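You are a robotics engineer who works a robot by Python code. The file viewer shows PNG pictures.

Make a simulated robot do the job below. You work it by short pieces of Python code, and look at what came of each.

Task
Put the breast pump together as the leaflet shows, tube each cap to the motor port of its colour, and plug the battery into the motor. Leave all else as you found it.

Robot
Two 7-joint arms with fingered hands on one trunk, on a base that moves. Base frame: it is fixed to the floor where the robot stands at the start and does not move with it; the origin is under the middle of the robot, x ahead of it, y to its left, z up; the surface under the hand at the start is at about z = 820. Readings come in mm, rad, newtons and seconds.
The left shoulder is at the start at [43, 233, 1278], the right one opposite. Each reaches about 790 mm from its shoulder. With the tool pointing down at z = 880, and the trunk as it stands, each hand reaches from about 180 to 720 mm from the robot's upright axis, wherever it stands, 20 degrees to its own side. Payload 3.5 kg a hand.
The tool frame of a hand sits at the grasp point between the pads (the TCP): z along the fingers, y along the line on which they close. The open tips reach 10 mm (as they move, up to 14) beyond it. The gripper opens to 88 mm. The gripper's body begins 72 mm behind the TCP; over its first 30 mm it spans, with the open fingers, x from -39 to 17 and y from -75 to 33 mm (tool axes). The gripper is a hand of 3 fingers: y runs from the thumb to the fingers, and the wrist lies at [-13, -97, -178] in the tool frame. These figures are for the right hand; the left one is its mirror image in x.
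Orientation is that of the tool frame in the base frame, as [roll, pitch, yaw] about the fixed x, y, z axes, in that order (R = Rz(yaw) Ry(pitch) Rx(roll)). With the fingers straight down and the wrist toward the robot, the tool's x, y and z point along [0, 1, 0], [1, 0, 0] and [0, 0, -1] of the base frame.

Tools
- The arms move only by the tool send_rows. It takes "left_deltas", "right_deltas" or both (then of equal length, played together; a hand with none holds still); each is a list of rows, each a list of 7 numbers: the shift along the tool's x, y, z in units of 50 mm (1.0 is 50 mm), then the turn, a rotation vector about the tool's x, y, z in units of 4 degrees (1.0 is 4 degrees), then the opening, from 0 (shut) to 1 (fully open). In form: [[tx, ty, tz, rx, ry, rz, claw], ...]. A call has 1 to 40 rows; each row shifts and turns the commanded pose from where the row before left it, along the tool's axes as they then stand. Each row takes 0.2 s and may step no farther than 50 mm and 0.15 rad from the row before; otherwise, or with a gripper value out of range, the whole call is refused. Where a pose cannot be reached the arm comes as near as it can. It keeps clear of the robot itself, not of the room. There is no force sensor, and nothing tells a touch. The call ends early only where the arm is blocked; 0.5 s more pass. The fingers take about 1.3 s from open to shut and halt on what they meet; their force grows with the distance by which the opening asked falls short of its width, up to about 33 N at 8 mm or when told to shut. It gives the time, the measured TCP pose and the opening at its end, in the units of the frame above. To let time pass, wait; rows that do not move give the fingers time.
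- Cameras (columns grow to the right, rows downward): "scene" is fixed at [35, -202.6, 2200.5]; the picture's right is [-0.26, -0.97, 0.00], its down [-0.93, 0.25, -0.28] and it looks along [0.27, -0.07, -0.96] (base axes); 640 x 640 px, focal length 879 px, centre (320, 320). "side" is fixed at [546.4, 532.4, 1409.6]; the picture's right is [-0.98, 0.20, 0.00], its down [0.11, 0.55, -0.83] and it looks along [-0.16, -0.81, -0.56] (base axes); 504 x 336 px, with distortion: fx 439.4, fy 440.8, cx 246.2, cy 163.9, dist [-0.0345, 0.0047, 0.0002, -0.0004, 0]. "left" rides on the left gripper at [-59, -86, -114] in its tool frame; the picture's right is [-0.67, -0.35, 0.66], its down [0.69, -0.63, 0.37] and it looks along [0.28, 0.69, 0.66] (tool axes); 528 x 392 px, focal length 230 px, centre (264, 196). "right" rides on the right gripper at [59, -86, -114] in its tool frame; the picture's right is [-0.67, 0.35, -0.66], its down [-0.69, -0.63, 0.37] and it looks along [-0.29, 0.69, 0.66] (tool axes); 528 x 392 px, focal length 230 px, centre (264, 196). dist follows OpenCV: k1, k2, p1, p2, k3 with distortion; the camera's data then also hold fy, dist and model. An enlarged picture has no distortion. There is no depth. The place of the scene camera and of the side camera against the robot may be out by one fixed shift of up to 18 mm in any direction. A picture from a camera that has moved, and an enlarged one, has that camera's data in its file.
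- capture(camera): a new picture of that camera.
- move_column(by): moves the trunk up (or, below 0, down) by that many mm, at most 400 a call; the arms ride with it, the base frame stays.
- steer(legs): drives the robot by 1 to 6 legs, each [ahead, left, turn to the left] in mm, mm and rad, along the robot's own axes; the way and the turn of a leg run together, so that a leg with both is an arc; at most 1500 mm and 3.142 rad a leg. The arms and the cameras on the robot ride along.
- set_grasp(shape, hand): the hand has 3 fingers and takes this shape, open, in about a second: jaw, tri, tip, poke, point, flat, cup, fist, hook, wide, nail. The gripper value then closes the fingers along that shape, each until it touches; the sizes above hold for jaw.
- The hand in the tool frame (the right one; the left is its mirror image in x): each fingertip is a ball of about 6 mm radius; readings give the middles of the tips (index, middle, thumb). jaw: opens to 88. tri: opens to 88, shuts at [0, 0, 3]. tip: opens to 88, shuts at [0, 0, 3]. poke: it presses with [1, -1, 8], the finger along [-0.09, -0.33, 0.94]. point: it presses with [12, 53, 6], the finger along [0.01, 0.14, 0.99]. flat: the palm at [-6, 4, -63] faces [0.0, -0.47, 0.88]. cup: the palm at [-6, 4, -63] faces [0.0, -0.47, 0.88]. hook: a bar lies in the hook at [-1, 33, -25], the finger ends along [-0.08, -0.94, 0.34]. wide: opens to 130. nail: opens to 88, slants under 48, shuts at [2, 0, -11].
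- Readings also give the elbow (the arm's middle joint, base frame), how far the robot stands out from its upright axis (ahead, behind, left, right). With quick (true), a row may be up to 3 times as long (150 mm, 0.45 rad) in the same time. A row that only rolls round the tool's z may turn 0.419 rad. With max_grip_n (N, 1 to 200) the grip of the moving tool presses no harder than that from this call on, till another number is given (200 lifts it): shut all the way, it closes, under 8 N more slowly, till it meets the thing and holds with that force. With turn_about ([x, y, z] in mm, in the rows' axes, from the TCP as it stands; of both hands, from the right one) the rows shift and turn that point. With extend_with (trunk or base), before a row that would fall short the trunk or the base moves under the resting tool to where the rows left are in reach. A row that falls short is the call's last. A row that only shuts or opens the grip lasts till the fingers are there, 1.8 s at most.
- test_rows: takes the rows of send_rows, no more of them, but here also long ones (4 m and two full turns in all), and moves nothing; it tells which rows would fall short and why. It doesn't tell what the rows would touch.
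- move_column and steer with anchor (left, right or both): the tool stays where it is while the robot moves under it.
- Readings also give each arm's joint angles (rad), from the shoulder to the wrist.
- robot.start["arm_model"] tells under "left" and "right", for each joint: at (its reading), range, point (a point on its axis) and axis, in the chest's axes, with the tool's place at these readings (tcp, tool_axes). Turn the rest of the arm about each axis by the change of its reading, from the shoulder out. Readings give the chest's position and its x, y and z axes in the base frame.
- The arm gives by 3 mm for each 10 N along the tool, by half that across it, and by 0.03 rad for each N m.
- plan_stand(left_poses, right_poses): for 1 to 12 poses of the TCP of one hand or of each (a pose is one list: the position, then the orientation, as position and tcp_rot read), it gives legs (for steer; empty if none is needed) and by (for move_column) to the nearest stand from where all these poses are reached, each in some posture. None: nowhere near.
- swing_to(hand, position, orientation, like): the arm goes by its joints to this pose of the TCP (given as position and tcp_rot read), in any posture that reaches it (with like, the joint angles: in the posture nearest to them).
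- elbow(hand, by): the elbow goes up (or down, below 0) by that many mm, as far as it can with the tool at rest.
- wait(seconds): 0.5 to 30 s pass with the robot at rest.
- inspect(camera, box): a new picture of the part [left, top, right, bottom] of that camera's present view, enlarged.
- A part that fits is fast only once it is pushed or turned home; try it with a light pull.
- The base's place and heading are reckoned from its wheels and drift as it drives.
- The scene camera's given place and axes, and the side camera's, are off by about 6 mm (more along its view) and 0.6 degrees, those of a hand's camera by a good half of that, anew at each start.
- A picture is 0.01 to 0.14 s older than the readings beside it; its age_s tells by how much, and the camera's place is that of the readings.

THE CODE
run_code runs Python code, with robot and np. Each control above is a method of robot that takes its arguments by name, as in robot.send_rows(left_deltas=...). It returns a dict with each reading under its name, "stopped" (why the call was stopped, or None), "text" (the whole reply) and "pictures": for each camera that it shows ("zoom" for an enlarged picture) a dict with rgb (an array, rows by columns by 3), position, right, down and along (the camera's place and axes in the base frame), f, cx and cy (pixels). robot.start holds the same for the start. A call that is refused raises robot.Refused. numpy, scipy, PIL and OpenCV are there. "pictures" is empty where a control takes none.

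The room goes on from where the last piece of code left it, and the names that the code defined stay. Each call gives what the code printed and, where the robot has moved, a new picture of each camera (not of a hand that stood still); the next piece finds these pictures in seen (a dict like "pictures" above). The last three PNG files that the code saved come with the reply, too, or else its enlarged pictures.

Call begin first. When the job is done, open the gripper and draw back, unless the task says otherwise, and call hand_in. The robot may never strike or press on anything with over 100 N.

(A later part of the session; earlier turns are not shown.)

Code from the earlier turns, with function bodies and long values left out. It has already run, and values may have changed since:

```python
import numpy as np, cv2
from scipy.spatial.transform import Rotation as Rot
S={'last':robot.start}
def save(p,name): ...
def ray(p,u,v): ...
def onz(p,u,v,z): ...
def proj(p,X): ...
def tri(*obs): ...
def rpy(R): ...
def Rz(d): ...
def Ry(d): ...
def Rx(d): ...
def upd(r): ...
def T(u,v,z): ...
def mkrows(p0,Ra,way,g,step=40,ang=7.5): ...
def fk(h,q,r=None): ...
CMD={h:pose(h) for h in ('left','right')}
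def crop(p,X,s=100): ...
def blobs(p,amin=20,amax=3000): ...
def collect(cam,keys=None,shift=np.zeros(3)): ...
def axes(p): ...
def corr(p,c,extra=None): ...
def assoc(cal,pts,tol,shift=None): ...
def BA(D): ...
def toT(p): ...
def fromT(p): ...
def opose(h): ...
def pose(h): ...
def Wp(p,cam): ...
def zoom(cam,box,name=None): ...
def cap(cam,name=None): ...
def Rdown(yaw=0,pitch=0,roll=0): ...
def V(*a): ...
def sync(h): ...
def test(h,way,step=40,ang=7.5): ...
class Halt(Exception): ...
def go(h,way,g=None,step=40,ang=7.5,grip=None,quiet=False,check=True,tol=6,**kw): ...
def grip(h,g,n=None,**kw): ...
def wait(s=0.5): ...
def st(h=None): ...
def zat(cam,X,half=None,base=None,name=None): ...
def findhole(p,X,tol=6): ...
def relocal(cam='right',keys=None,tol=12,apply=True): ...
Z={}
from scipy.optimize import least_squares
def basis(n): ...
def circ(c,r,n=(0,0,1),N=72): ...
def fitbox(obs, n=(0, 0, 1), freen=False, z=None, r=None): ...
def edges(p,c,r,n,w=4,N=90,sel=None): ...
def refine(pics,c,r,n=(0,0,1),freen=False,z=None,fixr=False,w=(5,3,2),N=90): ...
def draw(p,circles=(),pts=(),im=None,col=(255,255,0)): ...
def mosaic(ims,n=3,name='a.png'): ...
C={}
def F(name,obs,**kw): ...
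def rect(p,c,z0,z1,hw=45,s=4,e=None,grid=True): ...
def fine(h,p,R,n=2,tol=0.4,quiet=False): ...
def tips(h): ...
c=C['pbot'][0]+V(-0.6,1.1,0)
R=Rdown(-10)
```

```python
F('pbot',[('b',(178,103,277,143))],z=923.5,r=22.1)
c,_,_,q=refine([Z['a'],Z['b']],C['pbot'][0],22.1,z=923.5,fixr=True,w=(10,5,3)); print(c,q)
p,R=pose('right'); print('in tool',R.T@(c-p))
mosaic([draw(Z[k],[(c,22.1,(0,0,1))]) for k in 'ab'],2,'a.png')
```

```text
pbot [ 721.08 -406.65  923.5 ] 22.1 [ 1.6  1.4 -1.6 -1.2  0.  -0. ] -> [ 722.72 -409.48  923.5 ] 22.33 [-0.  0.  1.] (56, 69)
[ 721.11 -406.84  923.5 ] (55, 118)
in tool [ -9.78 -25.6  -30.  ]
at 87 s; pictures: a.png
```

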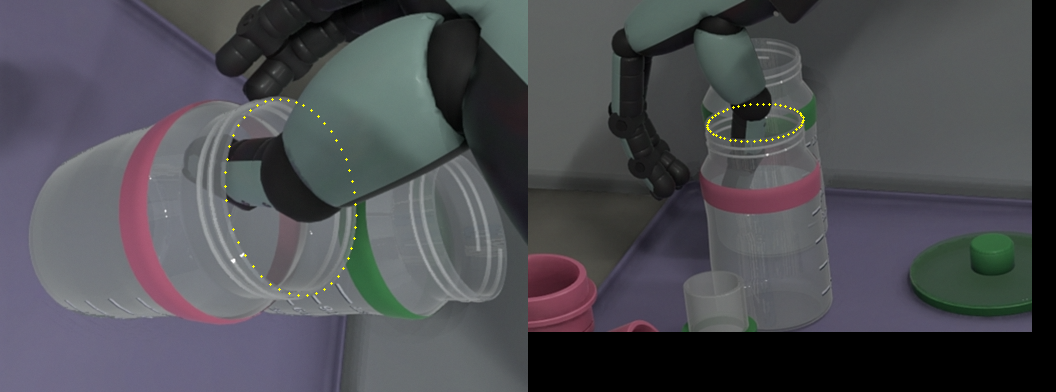

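```python
sync('right'); p,R=pose('right'); p1=p+R@V(-7,-4,0)
go('right',[(p1,None,4),(p1+V(0,0,65),None,8)])
grip('right',1.0); wait(0.5)
b=cap('right'); Z['a']=zat('right',c,50,b); Z['b']=zat('side',c)
c2,_,_,q=refine([Z['a'],Z['b']],c,22.1,z=923.5,fixr=True,w=(10,5,3)); print(c2,q)
mosaic([draw(Z[k],[(c2,22.1,(0,0,1))]) for k in 'ab'],2,'a.png')
```

```text
right [ 743.85 -408.27  959.1 ] err [ 0.84 -0.27  0.49] rot [ 0.02  0.11 -0.  ] w 21.1 elb [ 398. -352. 1273.]
right [ 744.01 -408.43  959.  ] err [ 1.   -0.43  0.39] rot [ 0.11 -0.02 -0.  ] w 83.0 elb [ 398. -352. 1273.]
[ 721.21 -407.64  923.5 ] (66, 141)
at 96 s; pictures: scene, right, side, a.png
```

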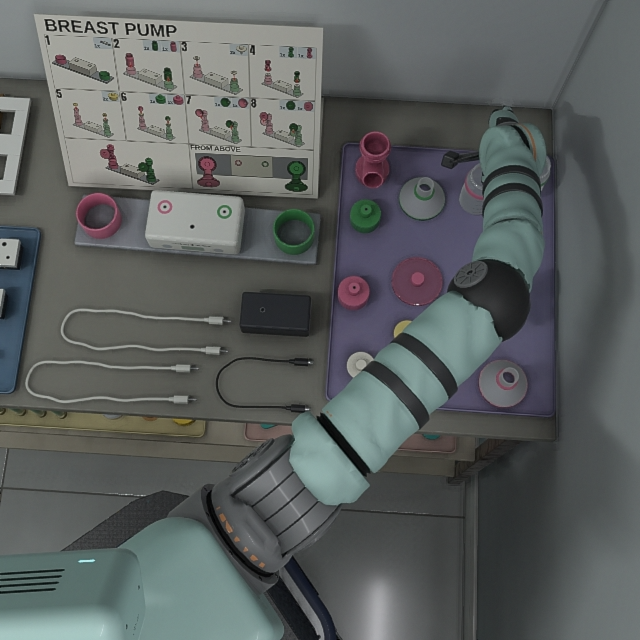

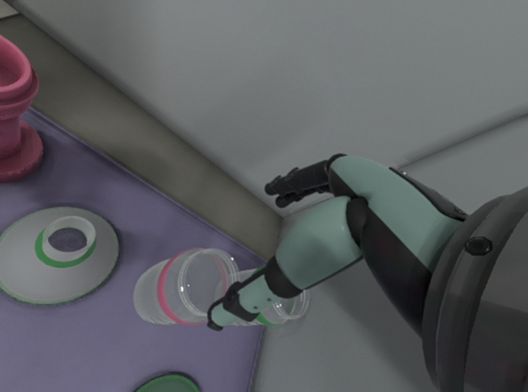

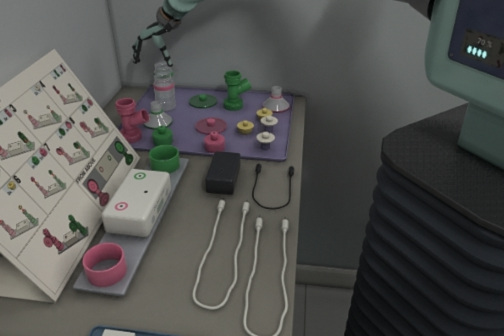

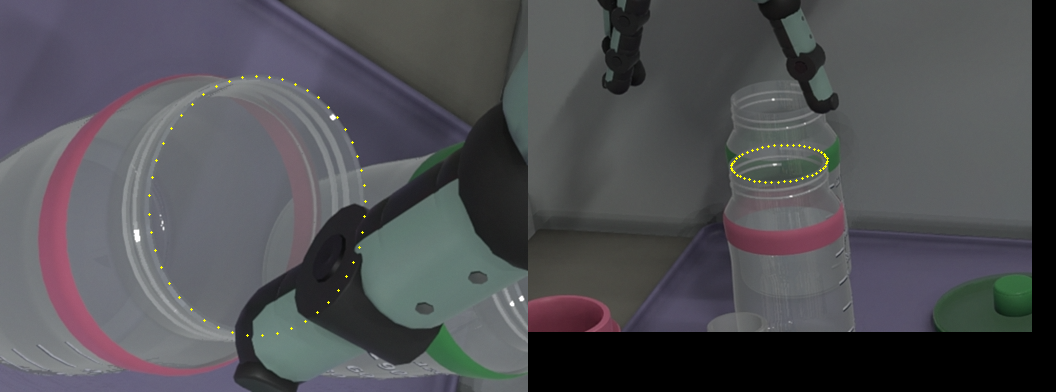

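```python
c=c2; R=Rdown(-10)
go('right',(V(c[0],c[1],950),R)); fine('right',V(c[0],c[1],945),R)
grip('right',0.85)
go('right',(V(c[0],c[1],897),R),step=10); fine('right',V(c[0],c[1],897),R,n=1)
print(tips('right'))
b=cap('right'); Z['a']=zat('right',c-V(0,0,25),80,b); Z['b']=zat('side',c-V(0,0,15))
mosaic([draw(Z[k],[(c,22.1,(0,0,1))]) for k in 'ab'],2,'a.png')
```

```text
right [ 722.22 -408.48  952.7 ] err [ 1.01 -0.85  2.7 ] rot [ 0.13 -0.23 -0.04] w 83.0 elb [ 385. -356. 1284.]
fine right [ 720.16 -407.72  944.4 ] err [-1.05 -0.08 -0.6 ] rot [-0.36 -0.09  0.02] elb [ 387. -355. 1282.]
right [ 720.28 -407.46  944.4 ] err [0.12 0.25 0.  ] rot [ 0.01  0.06 -0.06] w 73.2 elb [ 387. -355. 1282.]
right [ 722.16 -408.29  897.7 ] err [ 0.95 -0.66  0.7 ] rot [ 0.23 -0.01 -0.04] w 74.3 elb [ 392. -353. 1240.]
fine right [ 721.79 -406.62  897.4 ] err [0.58 1.01 0.4 ] rot [-0.31  0.21 -0.1 ] elb [ 395. -349. 1244.]
[[  7.2  42.7   3.9]
 [ -7.1  43.3   2.8]
 [  0.1 -43.9   1.8]]
at 100 s; pictures: scene, right, side, a.png
```

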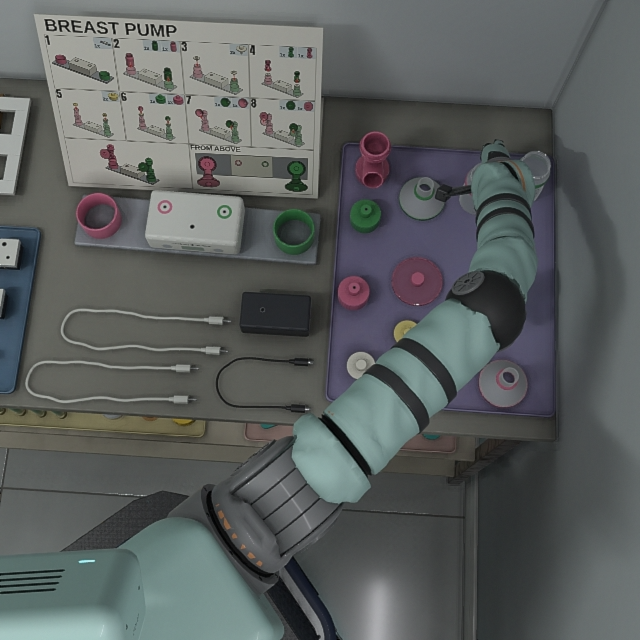

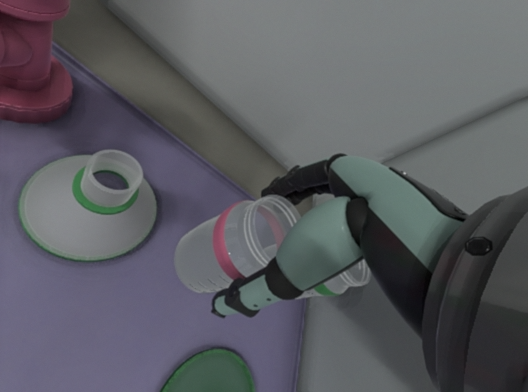

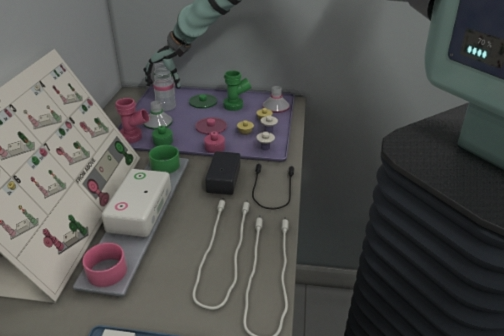

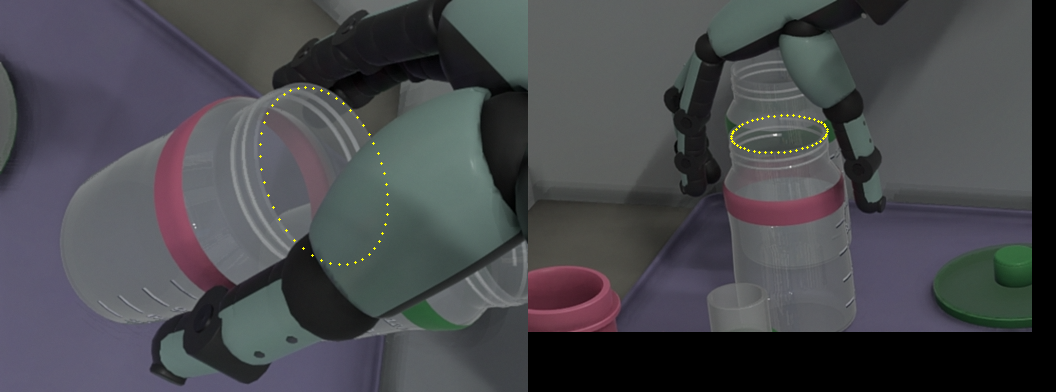

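```python
for g in (0.75,0.68,0.62,0.57):
    r=grip('right',g,6,quiet=True); print(g,r['right_width'],tips('right').tolist())
wait(0.5); print(S['last']['right_width'],tips('right').tolist())
b=cap('right'); Z['a']=zat('right',c-V(0,0,25),80,b); Z['b']=zat('side',c-V(0,0,15))
mosaic([draw(Z[k],[(c,22.1,(0,0,1))]) for k in 'ab'],2,'a.png')
```

```text
0.75 67.4 [[7.1, 37.7, 3.5], [-7.2, 39.4, 3.0], [0.0, -39.9, 3.1]]
0.68 59.0 [[6.7, 34.3, 2.7], [-6.6, 35.8, 2.9], [0.8, -35.6, 3.1]]
0.62 54.6 [[7.1, 32.9, 2.7], [-7.2, 32.2, 3.1], [0.4, -33.9, 2.9]]
0.57 49.5 [[7.4, 30.5, 3.6], [-8.3, 30.6, 2.6], [-0.5, -32.0, 1.9]]
50.2 [[7.4, 30.5, 3.6], [-8.3, 30.6, 2.6], [0.3, -32.5, 2.0]]
at 105 s; pictures: scene, right, side, a.png
```

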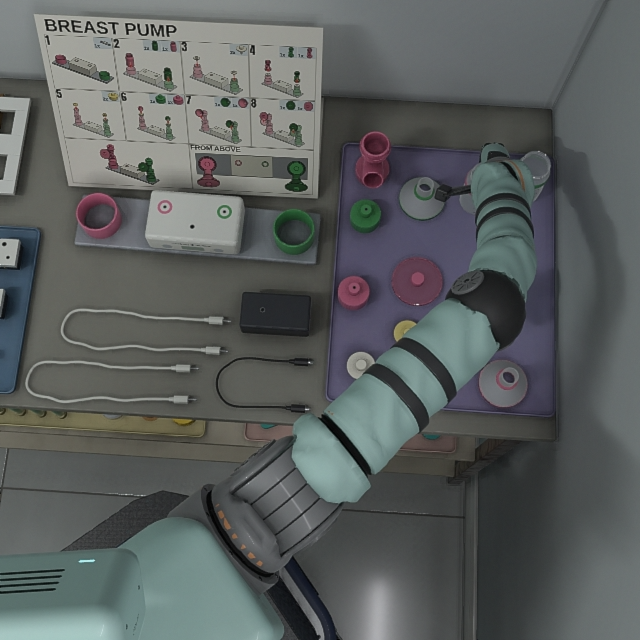

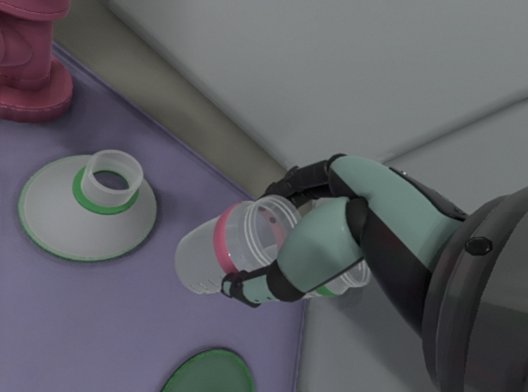

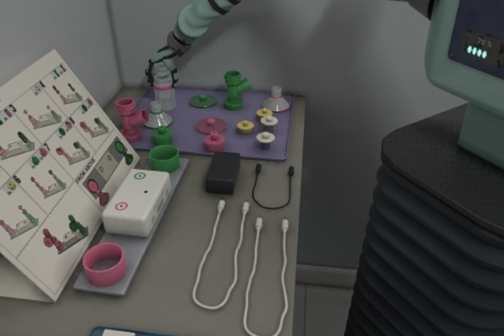

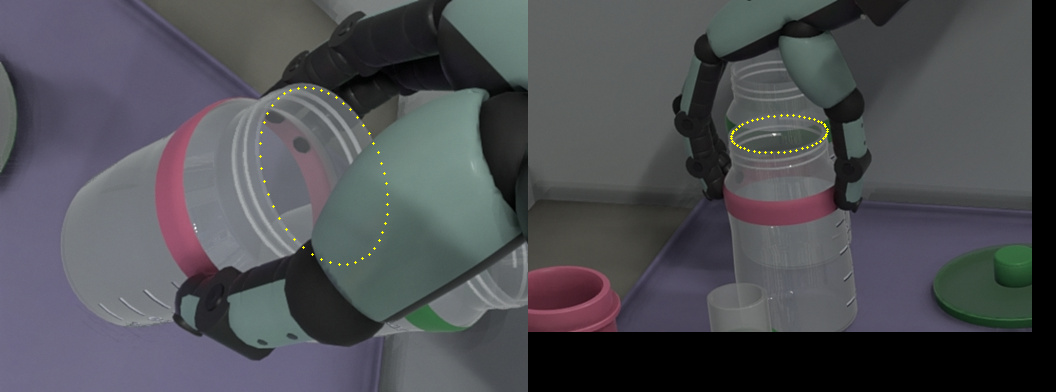

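```python
for g in (0.52,0.47):
    r=grip('right',g,6,quiet=True); print(g,r['right_width'],tips('right').tolist())
    wait(0.5); print(S['last']['right_width'],tips('right').tolist())
b=cap('right'); Z['a']=zat('right',c-V(0,0,25),80,b); Z['b']=zat('side',c-V(0,0,15))
mosaic([draw(Z[k],[(c,22.1,(0,0,1))]) for k in 'ab'],2,'a.png')
```

```text
0.52 49.5 [[7.6, 30.8, 2.9], [-8.3, 30.6, 2.6], [-0.4, -31.9, 3.2]]
49.5 [[7.3, 30.7, 3.5], [-8.3, 30.6, 2.6], [-0.4, -31.9, 3.2]]
0.47 49.5 [[7.3, 30.7, 3.5], [-8.3, 30.6, 2.6], [-0.4, -31.9, 3.2]]
49.5 [[7.3, 30.7, 3.5], [-8.3, 30.6, 2.6], [-0.4, -31.9, 3.2]]
at 107 s; pictures: scene, side, a.png
```

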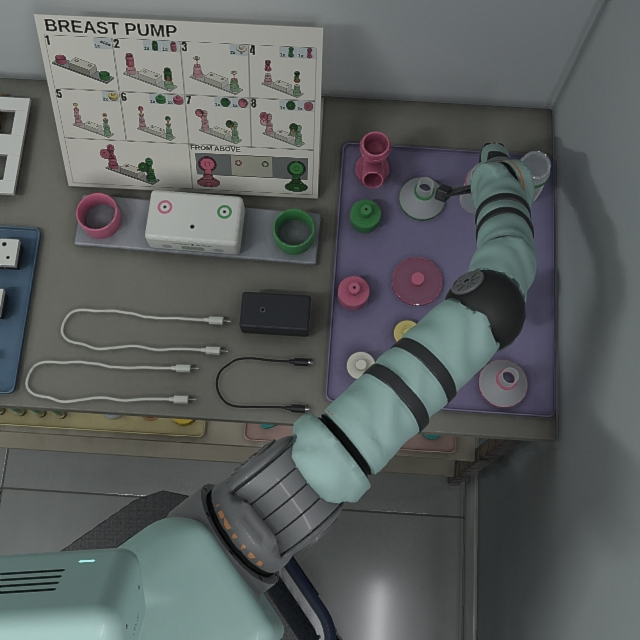

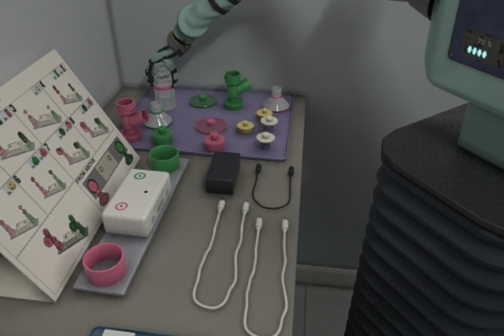

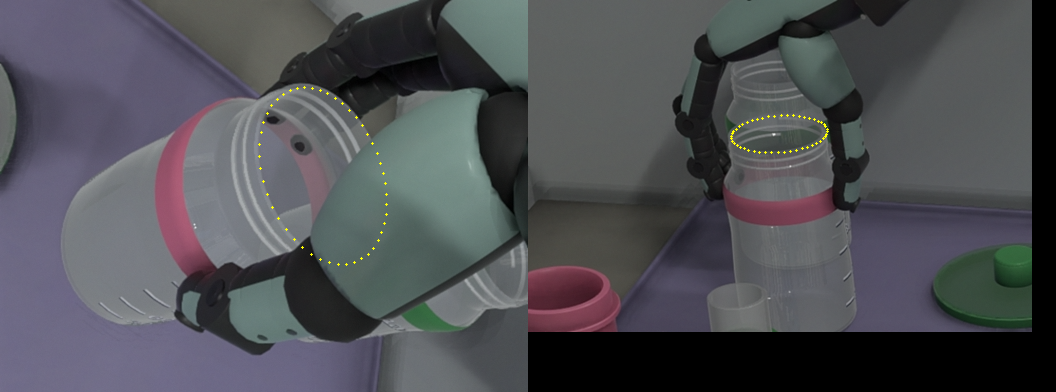

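```python
sync('right'); p,R=pose('right'); HB=R.T@(c-p); print('mouth in tool',HB)
go('right',[(p+V(0,0,16),None,4),(p+V(0,0,125),None,20)])
wait(0.5); p,R=pose('right'); cm=p+R@HB
b=cap('right'); Z['a']=zat('right',cm-V(0,0,25),80,b); Z['b']=zat('side',cm-V(0,0,45),36)
cs=[(cm,22.1,(0,0,1)),(cm-V(0,0,25.5),28,(0,0,1)),(cm-V(0,0,37.5),28,(0,0,1)),(cm-V(0,0,96),28,(0,0,1))]
mosaic([draw(Z[k],cs) for k in 'ab'],2,'a.png')
```

```text
mouth in tool [ -1.16  -0.37 -26.19]
right [ 719.99 -406.93 1023.6 ] err [-1.7  -0.27  1.3 ] rot [0. 0. 0.] w 50.3 elb [ 371. -353. 1338.]
at 110 s; pictures: scene, right, side, a.png
```

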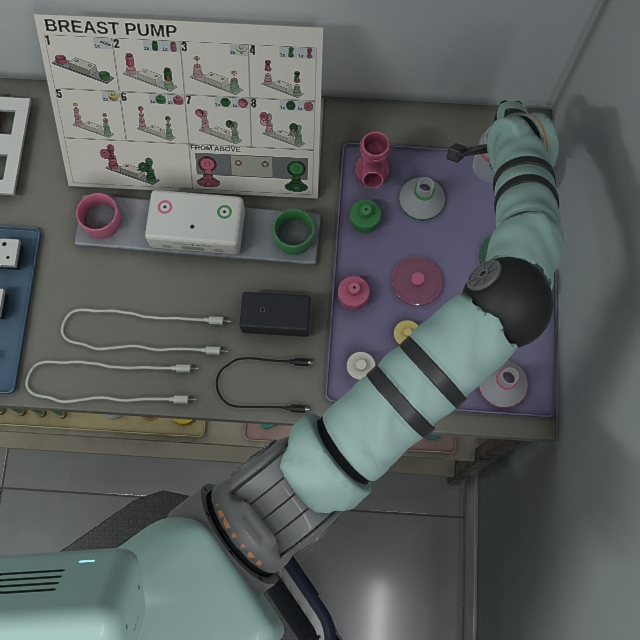

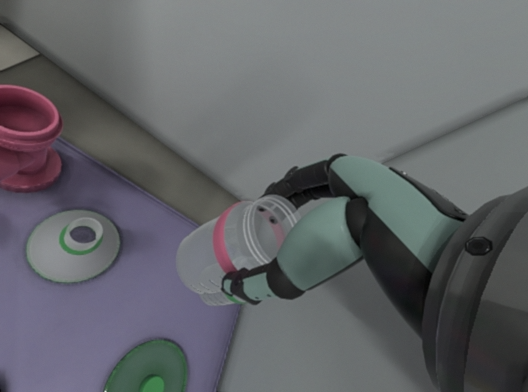

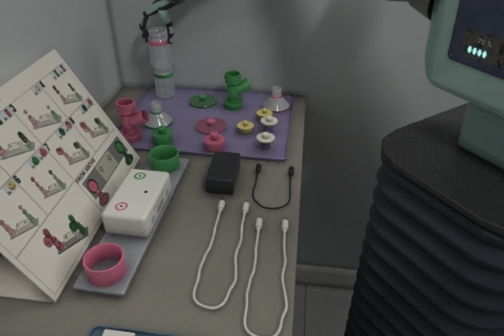

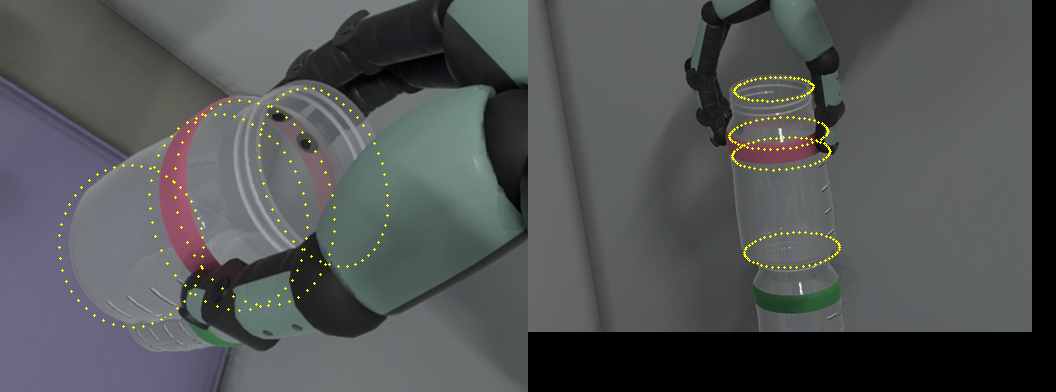

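```python
pr=V(642.7,212.6,867.2); gr=V(635.5,-109.4,867.6)
R=Rdown(35)
go('right',[(V(635,-220,1022),Rdown(5)),(V(640,212,1000),R)],step=30)
fine('right',V(pr[0],pr[1],953),R)
wait(0.5); p,R=pose('right'); cm=p+R@HB
b=cap('right'); Z['a']=zat('right',cm-V(0,0,55),90,b); Z['b']=zat('side',cm-V(0,0,65),60)
cs=[(cm,22.1,(0,0,1)),(cm-V(0,0,25.5),28,(0,0,1)),(cm-V(0,0,37.5),28,(0,0,1)),(cm-V(0,0,96),28,(0,0,1)),(pr,33.1,(0,0,1))]
Z['c']=zat('side',pr+V(0,0,5),28)
mosaic([draw(Z[k],cs) for k in 'ab']+[Z['c']],3,'a.png')
```

```text
right [636.41 210.88 999.3 ] err [-3.59 -1.12 -0.7 ] rot [ 0.19 -0.47  0.28] w 50.2 elb [ 470. -133. 1172.]
fine right [643.15 213.43 953.7 ] err [0.45 0.83 0.7 ] rot [-0.07  0.2  -0.41] elb [ 465. -121. 1156.]
at 118 s; pictures: scene, right, side, a.png
```

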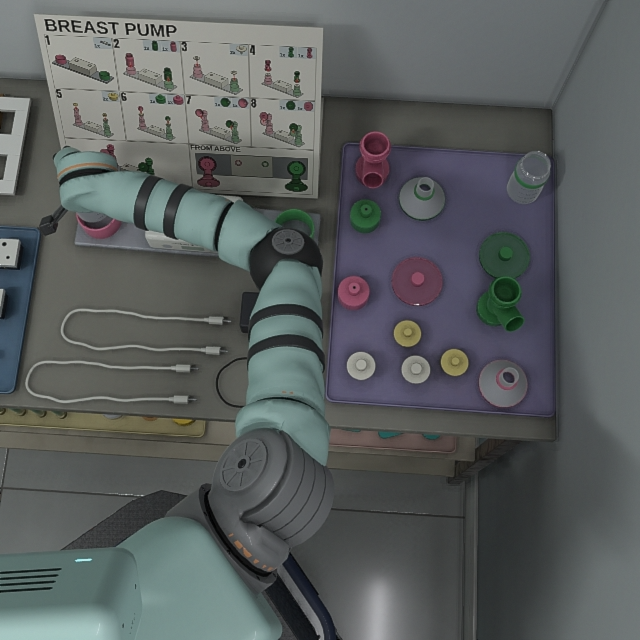

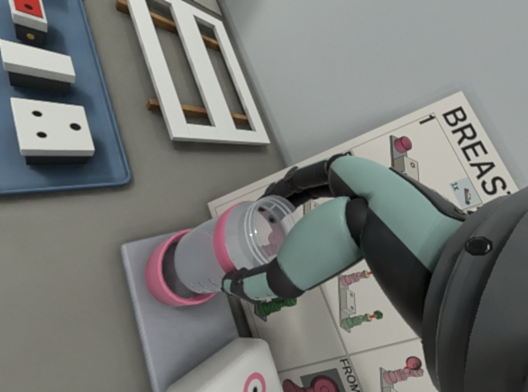

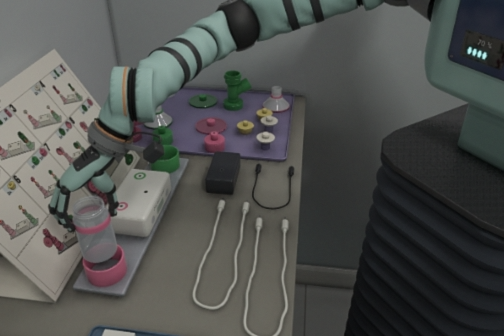

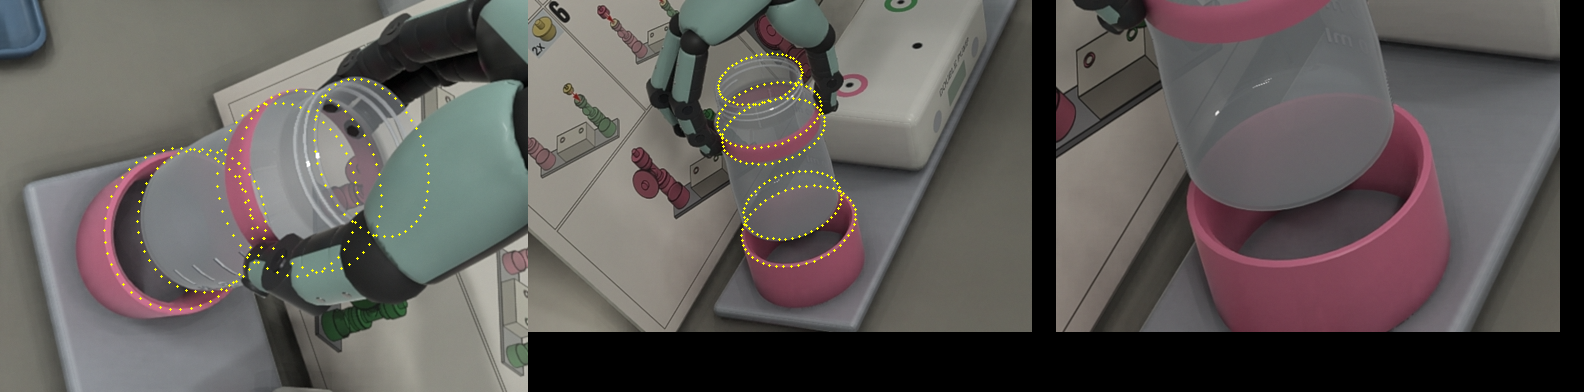

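```python
def push(h,d,steps,stop=None,tol=15):
    d=np.array(d,float); d/=np.linalg.norm(d); out=[]
    for s in steps:
        p,R=CMD[h]; r=go(h,(p+d*s,None),step=6,quiet=True,check=False,tol=tol); pm,Rm=pose(h); e=CMD[h][0]-pm
        lag=e@d; print('cmd',CMD[h][0],'meas',pm,'lag %.1f'%lag,'side',-(e-lag*d),'rot',np.degrees(Rot.from_matrix(Rm@R.T).as_rotvec()),'w',r[h+'_width'],'tipz',tips(h)[:,2])
        if stop is not None and lag>stop: break
sync('right')
push('right',(0,0,-1),[12,8,10,10,5,3,2,2,2],stop=2.5)
wait(0.5); p,R=pose('right'); cm=V(pr[0],pr[1],930)
b=cap('right'); Z['a']=zat('right',cm-V(0,0,55),90,b); Z['b']=zat('side',cm-V(0,0,45),45)
cs=[(cm,22.1,(0,0,1)),(pr,33.1,(0,0,1))]
mosaic([draw(Z[k],cs) for k in 'ab'],3,'a.png')
```

```text
cmd [643.18 213.34 941.7 ] meas [645.16 211.91 941.9 ] lag 0.2 side [ 1.98 -1.43 -0.  ] rot [0. 0. 0.] w 51.2 tipz [3.5 3.7 2.6]
cmd [643.18 213.34 933.7 ] meas [645.28 212.48 936.4 ] lag 2.7 side [ 2.1  -0.86 -0.  ] rot [0.09 0.07 0.  ] w 49.4 tipz [2.6 3.7 3. ]
at 120 s; pictures: scene, right, side, a.png
```

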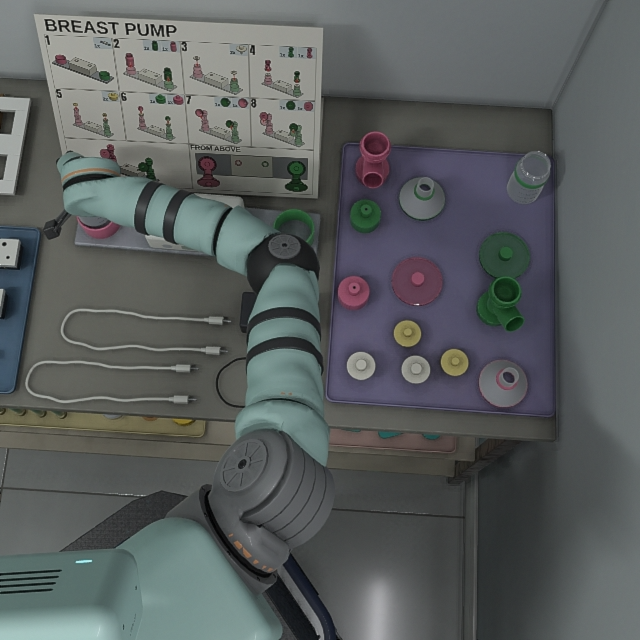

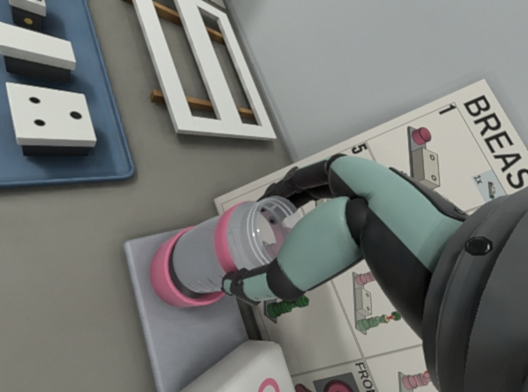

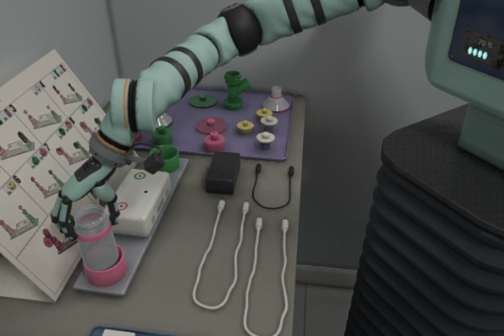

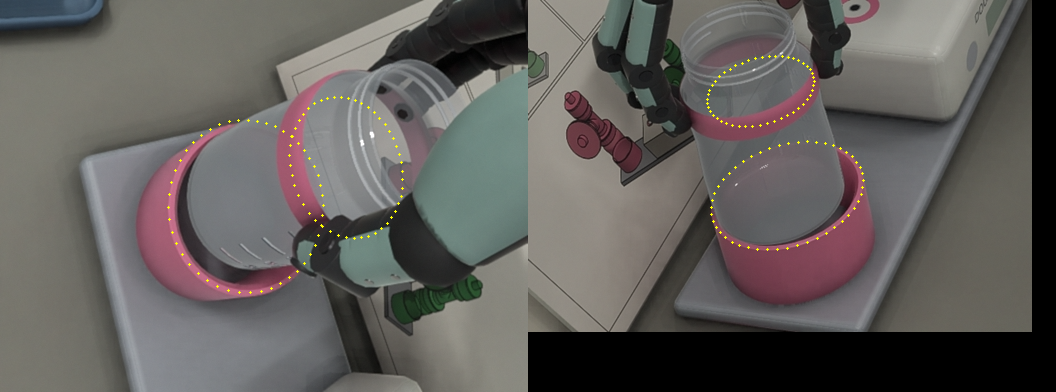

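```python
def push(h,d,steps,stop=None,line=None,gain=0.6,tol=15,maxcorr=3.0):
    d=np.array(d,float); d/=np.linalg.norm(d)
    for s in steps:
        p,R=CMD[h]; c=np.zeros(3)
        if line is not None:
            e=np.array(line,float)-pose(h)[0]; c=gain*(e-(e@d)*d)
            off=(p+c-line); off-=(off@d)*d
            if np.linalg.norm(off)>maxcorr: c=c-off*(1-maxcorr/np.linalg.norm(off))
        r=go(h,(p+d*s+c,None),step=6,quiet=True,check=False,tol=tol); pm,Rm=pose(h); e=CMD[h][0]-pm
        lag=e@d; sd_=(pm-line) if line is not None else -e; sd_=sd_-(sd_@d)*d
        print('meas',pm,'lag %.1f'%lag,'side',sd_,'rot',np.degrees(Rot.from_matrix(Rm@R.T).as_rotvec()),'w',r[h+'_width'],'tipz',tips(h)[:,2])
        if stop is not None and lag>stop: break
L=V(pr[0]-0.3,pr[1],900)
push('right',(0,0,-1),[-2,0,5,5,8,8],stop=3.5,line=L)
wait(0.5)
b=cap('right'); Z['a']=zat('right',cm-V(0,0,55),90,b); Z['b']=zat('side',cm-V(0,0,45),45)
mosaic([draw(Z[k],cs) for k in 'ab'],3,'a.png')
```

```text
meas [644.3  212.56 934.7 ] lag -1.0 side [ 1.9  -0.04  0.  ] rot [-0.07  0.09  0.  ] w 49.4 tipz [2.6 3.7 3. ]
meas [643.54 212.3  935.5 ] lag -0.2 side [ 1.14 -0.3   0.  ] rot [0. 0. 0.] w 49.4 tipz [2.6 3.7 3. ]
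meas [641.4 214.2 932. ] lag 1.3 side [-1.   1.6  0. ] rot [-0.07  0.09  0.  ] w 49.4 tipz [2.6 3.7 3. ]
meas [642.86 211.21 925.5 ] lag -0.2 side [ 0.46 -1.39  0.  ] rot [0. 0. 0.] w 48.7 tipz [2.6 3.7 2.1]
meas [642.24 213.01 916.4 ] lag -1.3 side [-0.16  0.41  0.  ] rot [-0.07  0.09  0.  ] w 48.6 tipz [2.6 3.7 2.1]
meas [640.48 212.29 909.7 ] lag 0.0 side [-1.92 -0.31  0.  ] rot [-0.07  0.09  0.  ] w 49.3 tipz [2.6 3.7 2.4]
at 124 s; pictures: scene, right, side, a.png
```

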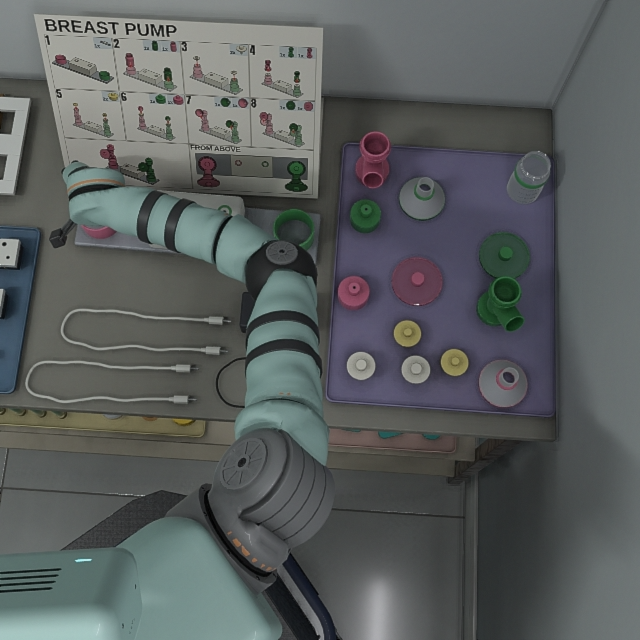

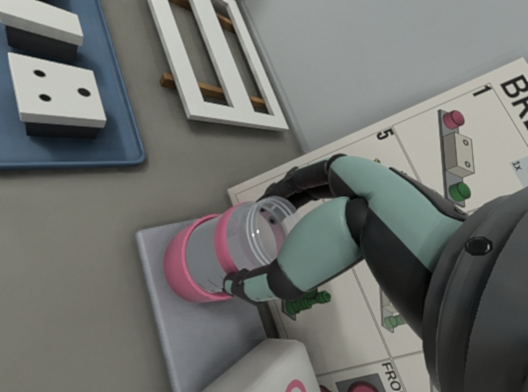

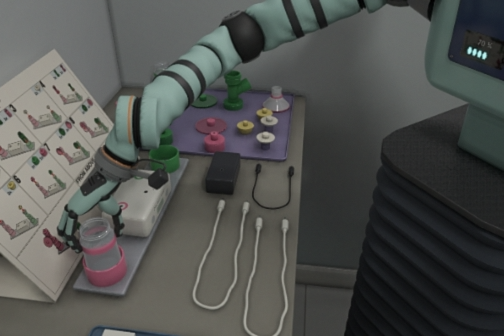

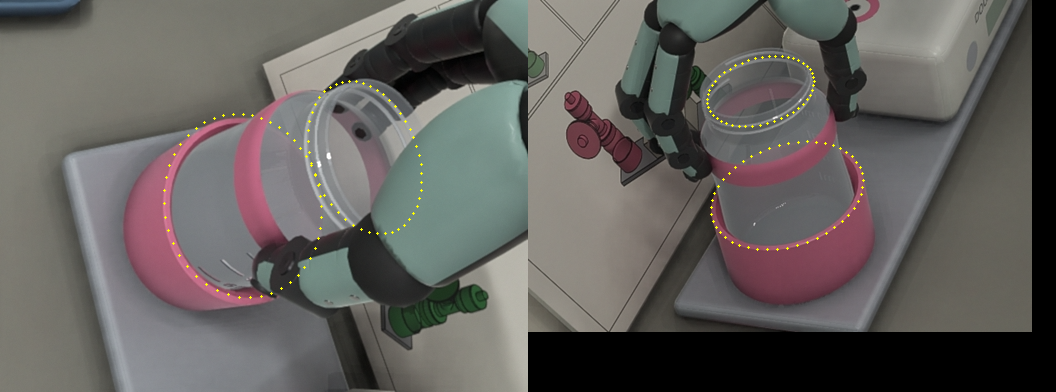

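```python
push('right',(0,0,-1),[4,3,2,2,2],stop=3.0,line=L,gain=0.3)
wait(0.5)
b=cap('right'); Z['a']=zat('right',cm-V(0,0,25),70,b); Z['b']=zat('side',cm-V(0,0,25),36)
mosaic([draw(Z[k],cs) for k in 'ab'],3,'a.png')
print(refine([Z['a'],Z['b']],cm,22.1,fixr=True,w=(8,5,3)))
```

```text
meas [643.62 211.48 906.  ] lag 0.3 side [ 1.22 -1.12  0.  ] rot [-0.07  0.09  0.  ] w 49.3 tipz [2.6 3.7 2.4]
meas [643.4 211.5 905.3] lag 2.6 side [ 1.  -1.1  0. ] rot [0. 0. 0.] w 49.3 tipz [2.6 3.7 2.4]
meas [642.61 213.77 903.6 ] lag 2.9 side [0.21 1.17 0.  ] rot [ 0.07 -0.1  -0.  ] w 49.4 tipz [2.6 3.4 2.4]
meas [642.83 213.74 903.1 ] lag 4.4 side [0.43 1.14 0.  ] rot [ 0.07 -0.1  -0.  ] w 49.8 tipz [2.6 3.7 2.4]
(array([644.88, 212.74, 929.37]), np.float64(22.100019513370988), array([-0., -0.,  1.]), (75, 110))
at 127 s; pictures: scene, right, side, a.png
```

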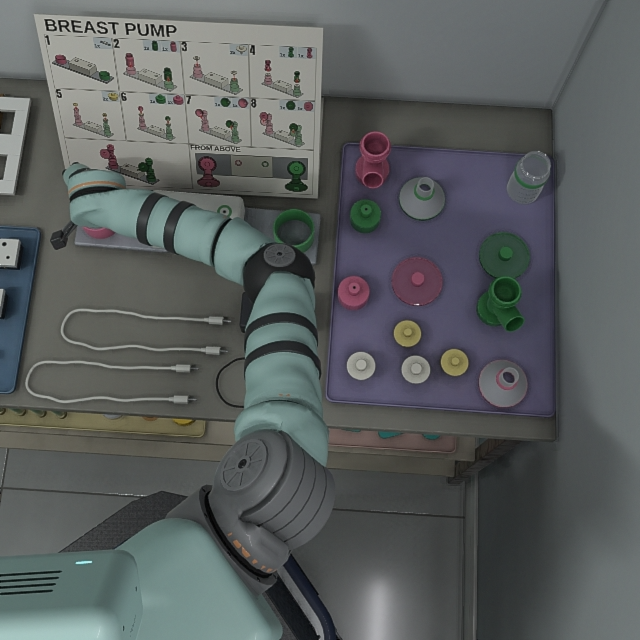

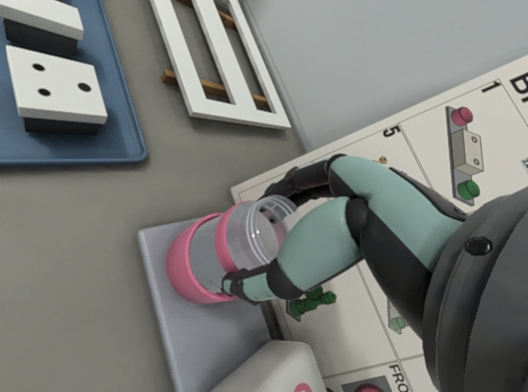

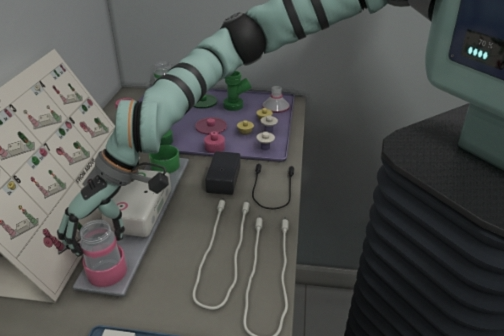

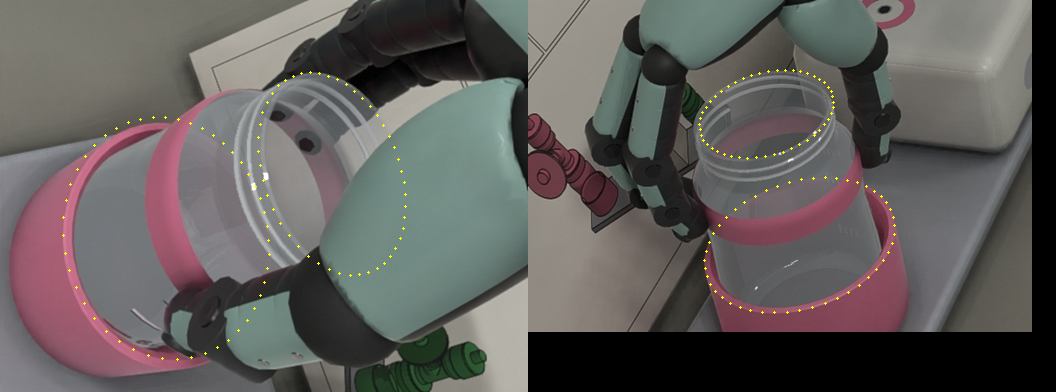

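```python
push('right',(0,0,1),[4,2,2,2],stop=2.5)
wait(0.5)
b=cap('right'); Z['a']=zat('right',cm-V(0,0,25),70,b); Z['b']=zat('side',cm-V(0,0,25),36)
mosaic([draw(Z[k],cs) for k in 'ab'],3,'a.png')
print(refine([Z['a'],Z['b']],cm,22.1,fixr=True,w=(10,5,3)))
```

```text
meas [642.02 212.4  903.9 ] lag -1.2 side [ 0.7  -0.72  0.  ] rot [0. 0. 0.] w 49.8 tipz [2.6 3.7 2.4]
meas [642.34 212.09 905.2 ] lag -0.5 side [ 1.02 -1.04  0.  ] rot [-0.11  0.06  0.06] w 49.9 tipz [2.6 3.7 3.9]
meas [642.85 212.48 906.2 ] lag 0.5 side [ 1.52 -0.65  0.  ] rot [-0.05 -0.03  0.06] w 51.1 tipz [2.6 3.5 2.4]
meas [643.25 212.83 909.2 ] lag -0.5 side [ 1.93 -0.3   0.  ] rot [-0.11  0.06  0.06] w 51.8 tipz [2.6 3.5 2.4]
(array([643.82, 213.06, 928.24]), np.float64(22.1000126242175), array([ 0., -0.,  1.]), (74, 130))
at 130 s; pictures: scene, right, side, a.png
```

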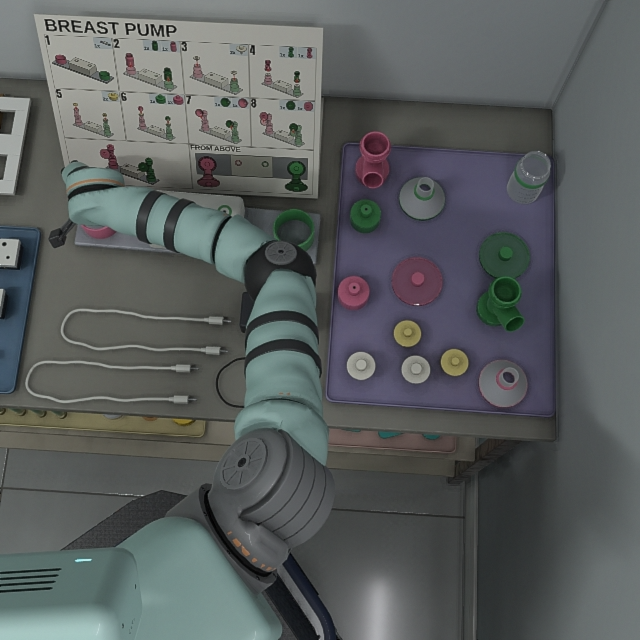

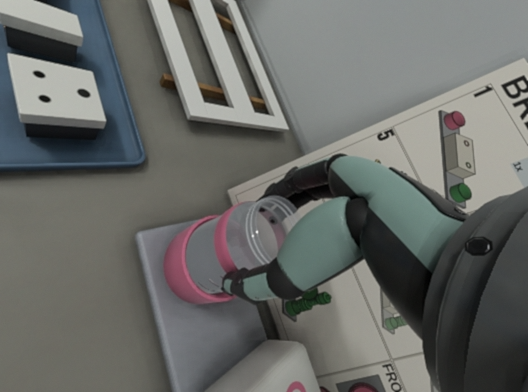

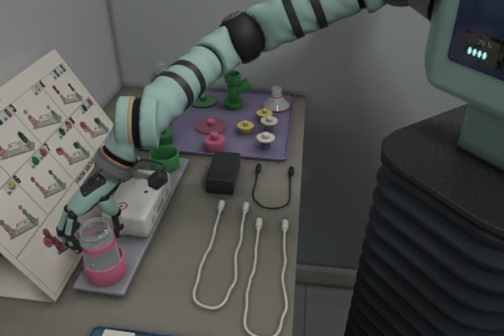

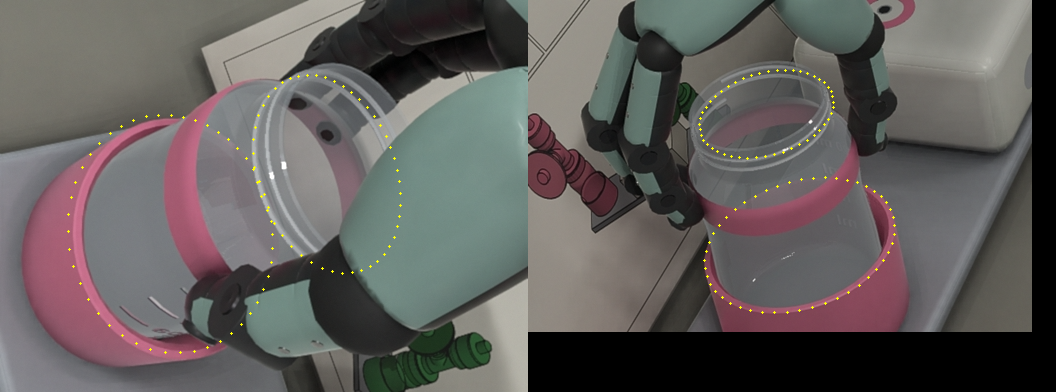

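```python
push('right',(0,0,-1),[4,2],stop=2.0,line=L+V(-1,0,0),gain=0.5)
grip('right',0.62);grip('right',0.78)
wait(0.5)
b=cap('right'); Z['a']=zat('right',cm-V(0,0,25),70,b); Z['b']=zat('side',cm-V(0,0,25),36)
mosaic([draw(Z[k],cs) for k in 'ab'],3,'a.png')
print(refine([Z['b']],cm,22.1,fixr=True,z=929.6,w=(8,5,3)))
print(refine([Z['a']],cm,22.1,fixr=True,z=929.6,w=(8,5,3)))
print(refine([Z['a']],pr,33.1,fixr=True,z=867.2,w=(8,5,3)))
```

```text
meas [641.3  212.36 905.6 ] lag 0.9 side [-0.1  -0.24  0.  ] rot [-0.11  0.06  0.06] w 49.4 tipz [2.6 3.8 2.4]
meas [641.59 213.95 903.4 ] lag 0.7 side [0.19 1.35 0.  ] rot [-0.05 -0.03  0.06] w 49.4 tipz [2.6 3.8 2.4]
right [641.93 214.49 903.4 ] err [1.52 1.42 0.7 ] rot [-0.11  0.06  0.06] w 54.0 elb [ 453. -110. 1131.]
right [641.97 214.4  903.5 ] err [1.55 1.33 0.8 ] rot [-0.05 -0.03  0.06] w 69.7 elb [ 453. -110. 1131.]
(array([644.  , 213.22, 929.6 ]), np.float64(22.100014795838423), array([ 0., -0.,  1.]), (59, 77))
(array([642.13, 213.36, 931.71]), np.float64(22.10000093834423), array([ 0., -0.,  1.]), (35, 48))
(array([642.52, 211.8 , 867.2 ]), np.float64(33.10000492930502), array([ 0., -0.,  1.]), (49, 59))
at 133 s; pictures: scene, right, side, a.png
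```

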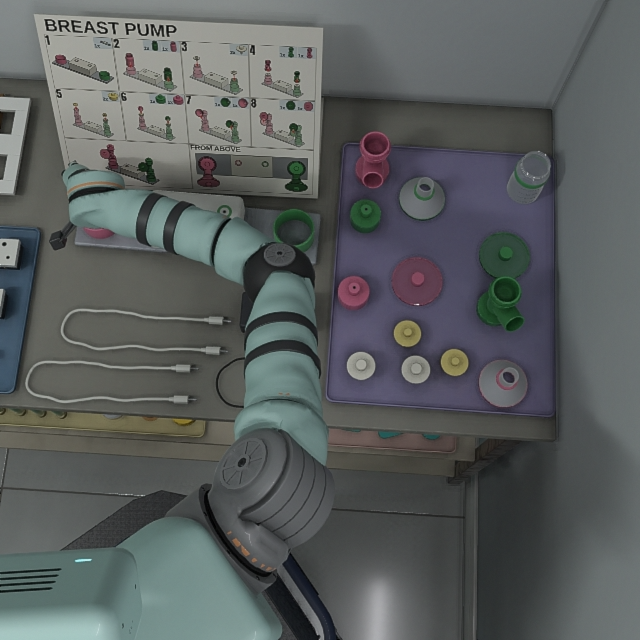

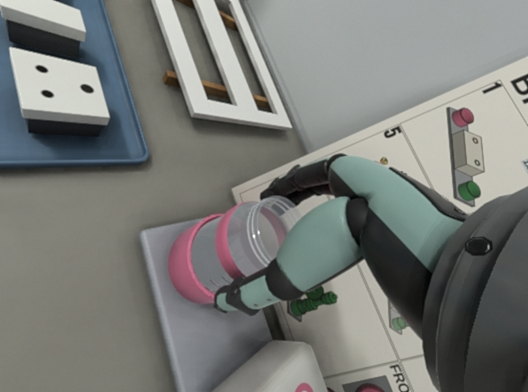

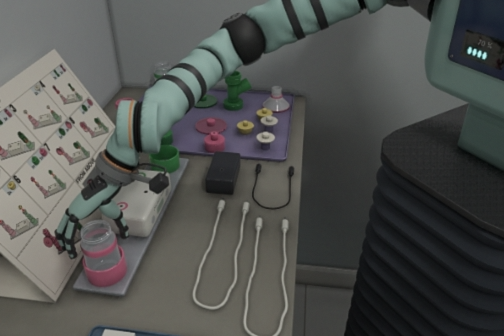

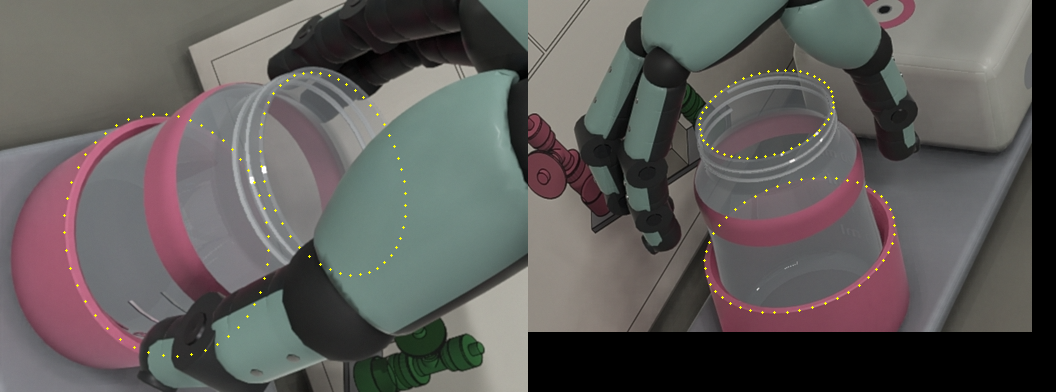

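```python
def refine(pics,c,r,n=(0,0,1),freen=False,z=None,fixr=False,w=(5,3,2),N=90,fixc=False):
    c=np.array(c,float); n=np.array(n,float)
    if z is not None: c[2]=z
    mask=np.array([not fixc,not fixc,(z is None) and not fixc,not fixr,freen,freen])
    for ww in w:
        E=[edges(p,c,r,n,ww,N) for p in pics]; a,b,n0=basis(n); x0=np.r_[c,r,0,0]
        def un(y):
            x=x0.copy(); x[mask]+=y; nn=n0+x[4]*a*0.05+x[5]*b*0.05; return x[:3],x[3],nn/np.linalg.norm(nn)
        def res(y):
            cc,rr,nn=un(y); X=circ(cc,rr,nn,N)
            return np.concatenate([((proj(p,X[i])-uv)*nr).sum(1) for p,(i,uv,nr) in zip(pics,E)])
        s=least_squares(lambda y:np.r_[res(y),y*0.02],np.zeros(mask.sum()),loss='cauchy',f_scale=max(0.7,ww/4)); rs=res(s.x); c,r,n=un(s.x)
    return c,round(float(r),2),n,(int((abs(rs)<1).sum()),len(rs))
for g in (0.66,0.6,0.55,0.5): grip('right',g,6,quiet=True)
grip('right',0.47,10); print(tips('right'))
push('right',(0,0,-1),[2,2,2,2],stop=6.5)
wait(1.0)
push('right',(0,0,1),[4,3],stop=2.5)
grip('right',0.47,6)
push('right',(0,0,1),[3,3],stop=2.5)
b=cap('right'); Z['a']=zat('right',cm-V(0,0,25),70,b); Z['b']=zat('side',cm-V(0,0,25),36)
mosaic([draw(Z[k],cs) for k in 'ab'],3,'a.png')
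```

```text
right [641.97 214.4  903.5 ] err [1.55 1.33 0.8 ] rot [-0.05 -0.03  0.06] w 48.0 elb [ 453. -110. 1131.]
[[  7.4  30.1   3.2]
 [ -7.2  30.9   3.7]
 [  0.2 -30.9   2. ]]
meas [641.09 213.56 903.2 ] lag 2.5 side [0.68 0.49 0.  ] rot [-0.05 -0.03  0.06] w 48.0 tipz [3.8 3.8 3.6]
meas [640.38 212.57 902.5 ] lag 3.8 side [-0.04 -0.5   0.  ] rot [ 0.17 -0.24  0.06] w 48.0 tipz [3.8 3.8 2.9]
meas [640.44 212.7  902.  ] lag 5.3 side [ 0.02 -0.37  0.  ] rot [ 0.17 -0.24  0.06] w 48.2 tipz [3.8 3.8 2.9]
meas [642.81 215.01 901.2 ] lag 6.5 side [2.4  1.94 0.  ] rot [ 0.2  -0.29  0.06] w 48.2 tipz [3.8 3.8 2.9]
meas [641.41 213.25 902.3 ] lag -3.6 side [1.   0.18 0.  ] rot [ 0.1  -0.15  0.06] w 48.2 tipz [3.8 3.8 2.9]
meas [640.86 214.22 902.5 ] lag -0.8 side [0.45 1.16 0.  ] rot [-0.06 -0.11  0.11] w 48.2 tipz [3.8 3.8 2.9]
right [640.58 214.13 902.3 ] err [0.16 1.06 0.6 ] rot [-0.06 -0.11  0.11] w 48.5 elb [ 456. -113. 1132.]
meas [640.2  213.99 904.  ] lag 0.7 side [-0.21  0.93  0.  ] rot [-0.13 -0.02  0.11] w 48.6 tipz [2.8 3.9 2.8]
meas [642.27 212.6  907.3 ] lag 0.4 side [ 1.86 -0.47  0.  ] rot [-0.13 -0.02  0.11] w 48.6 tipz [2.8 3.9 2.8]
at 142 s; pictures: scene, right, side, a.png
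```

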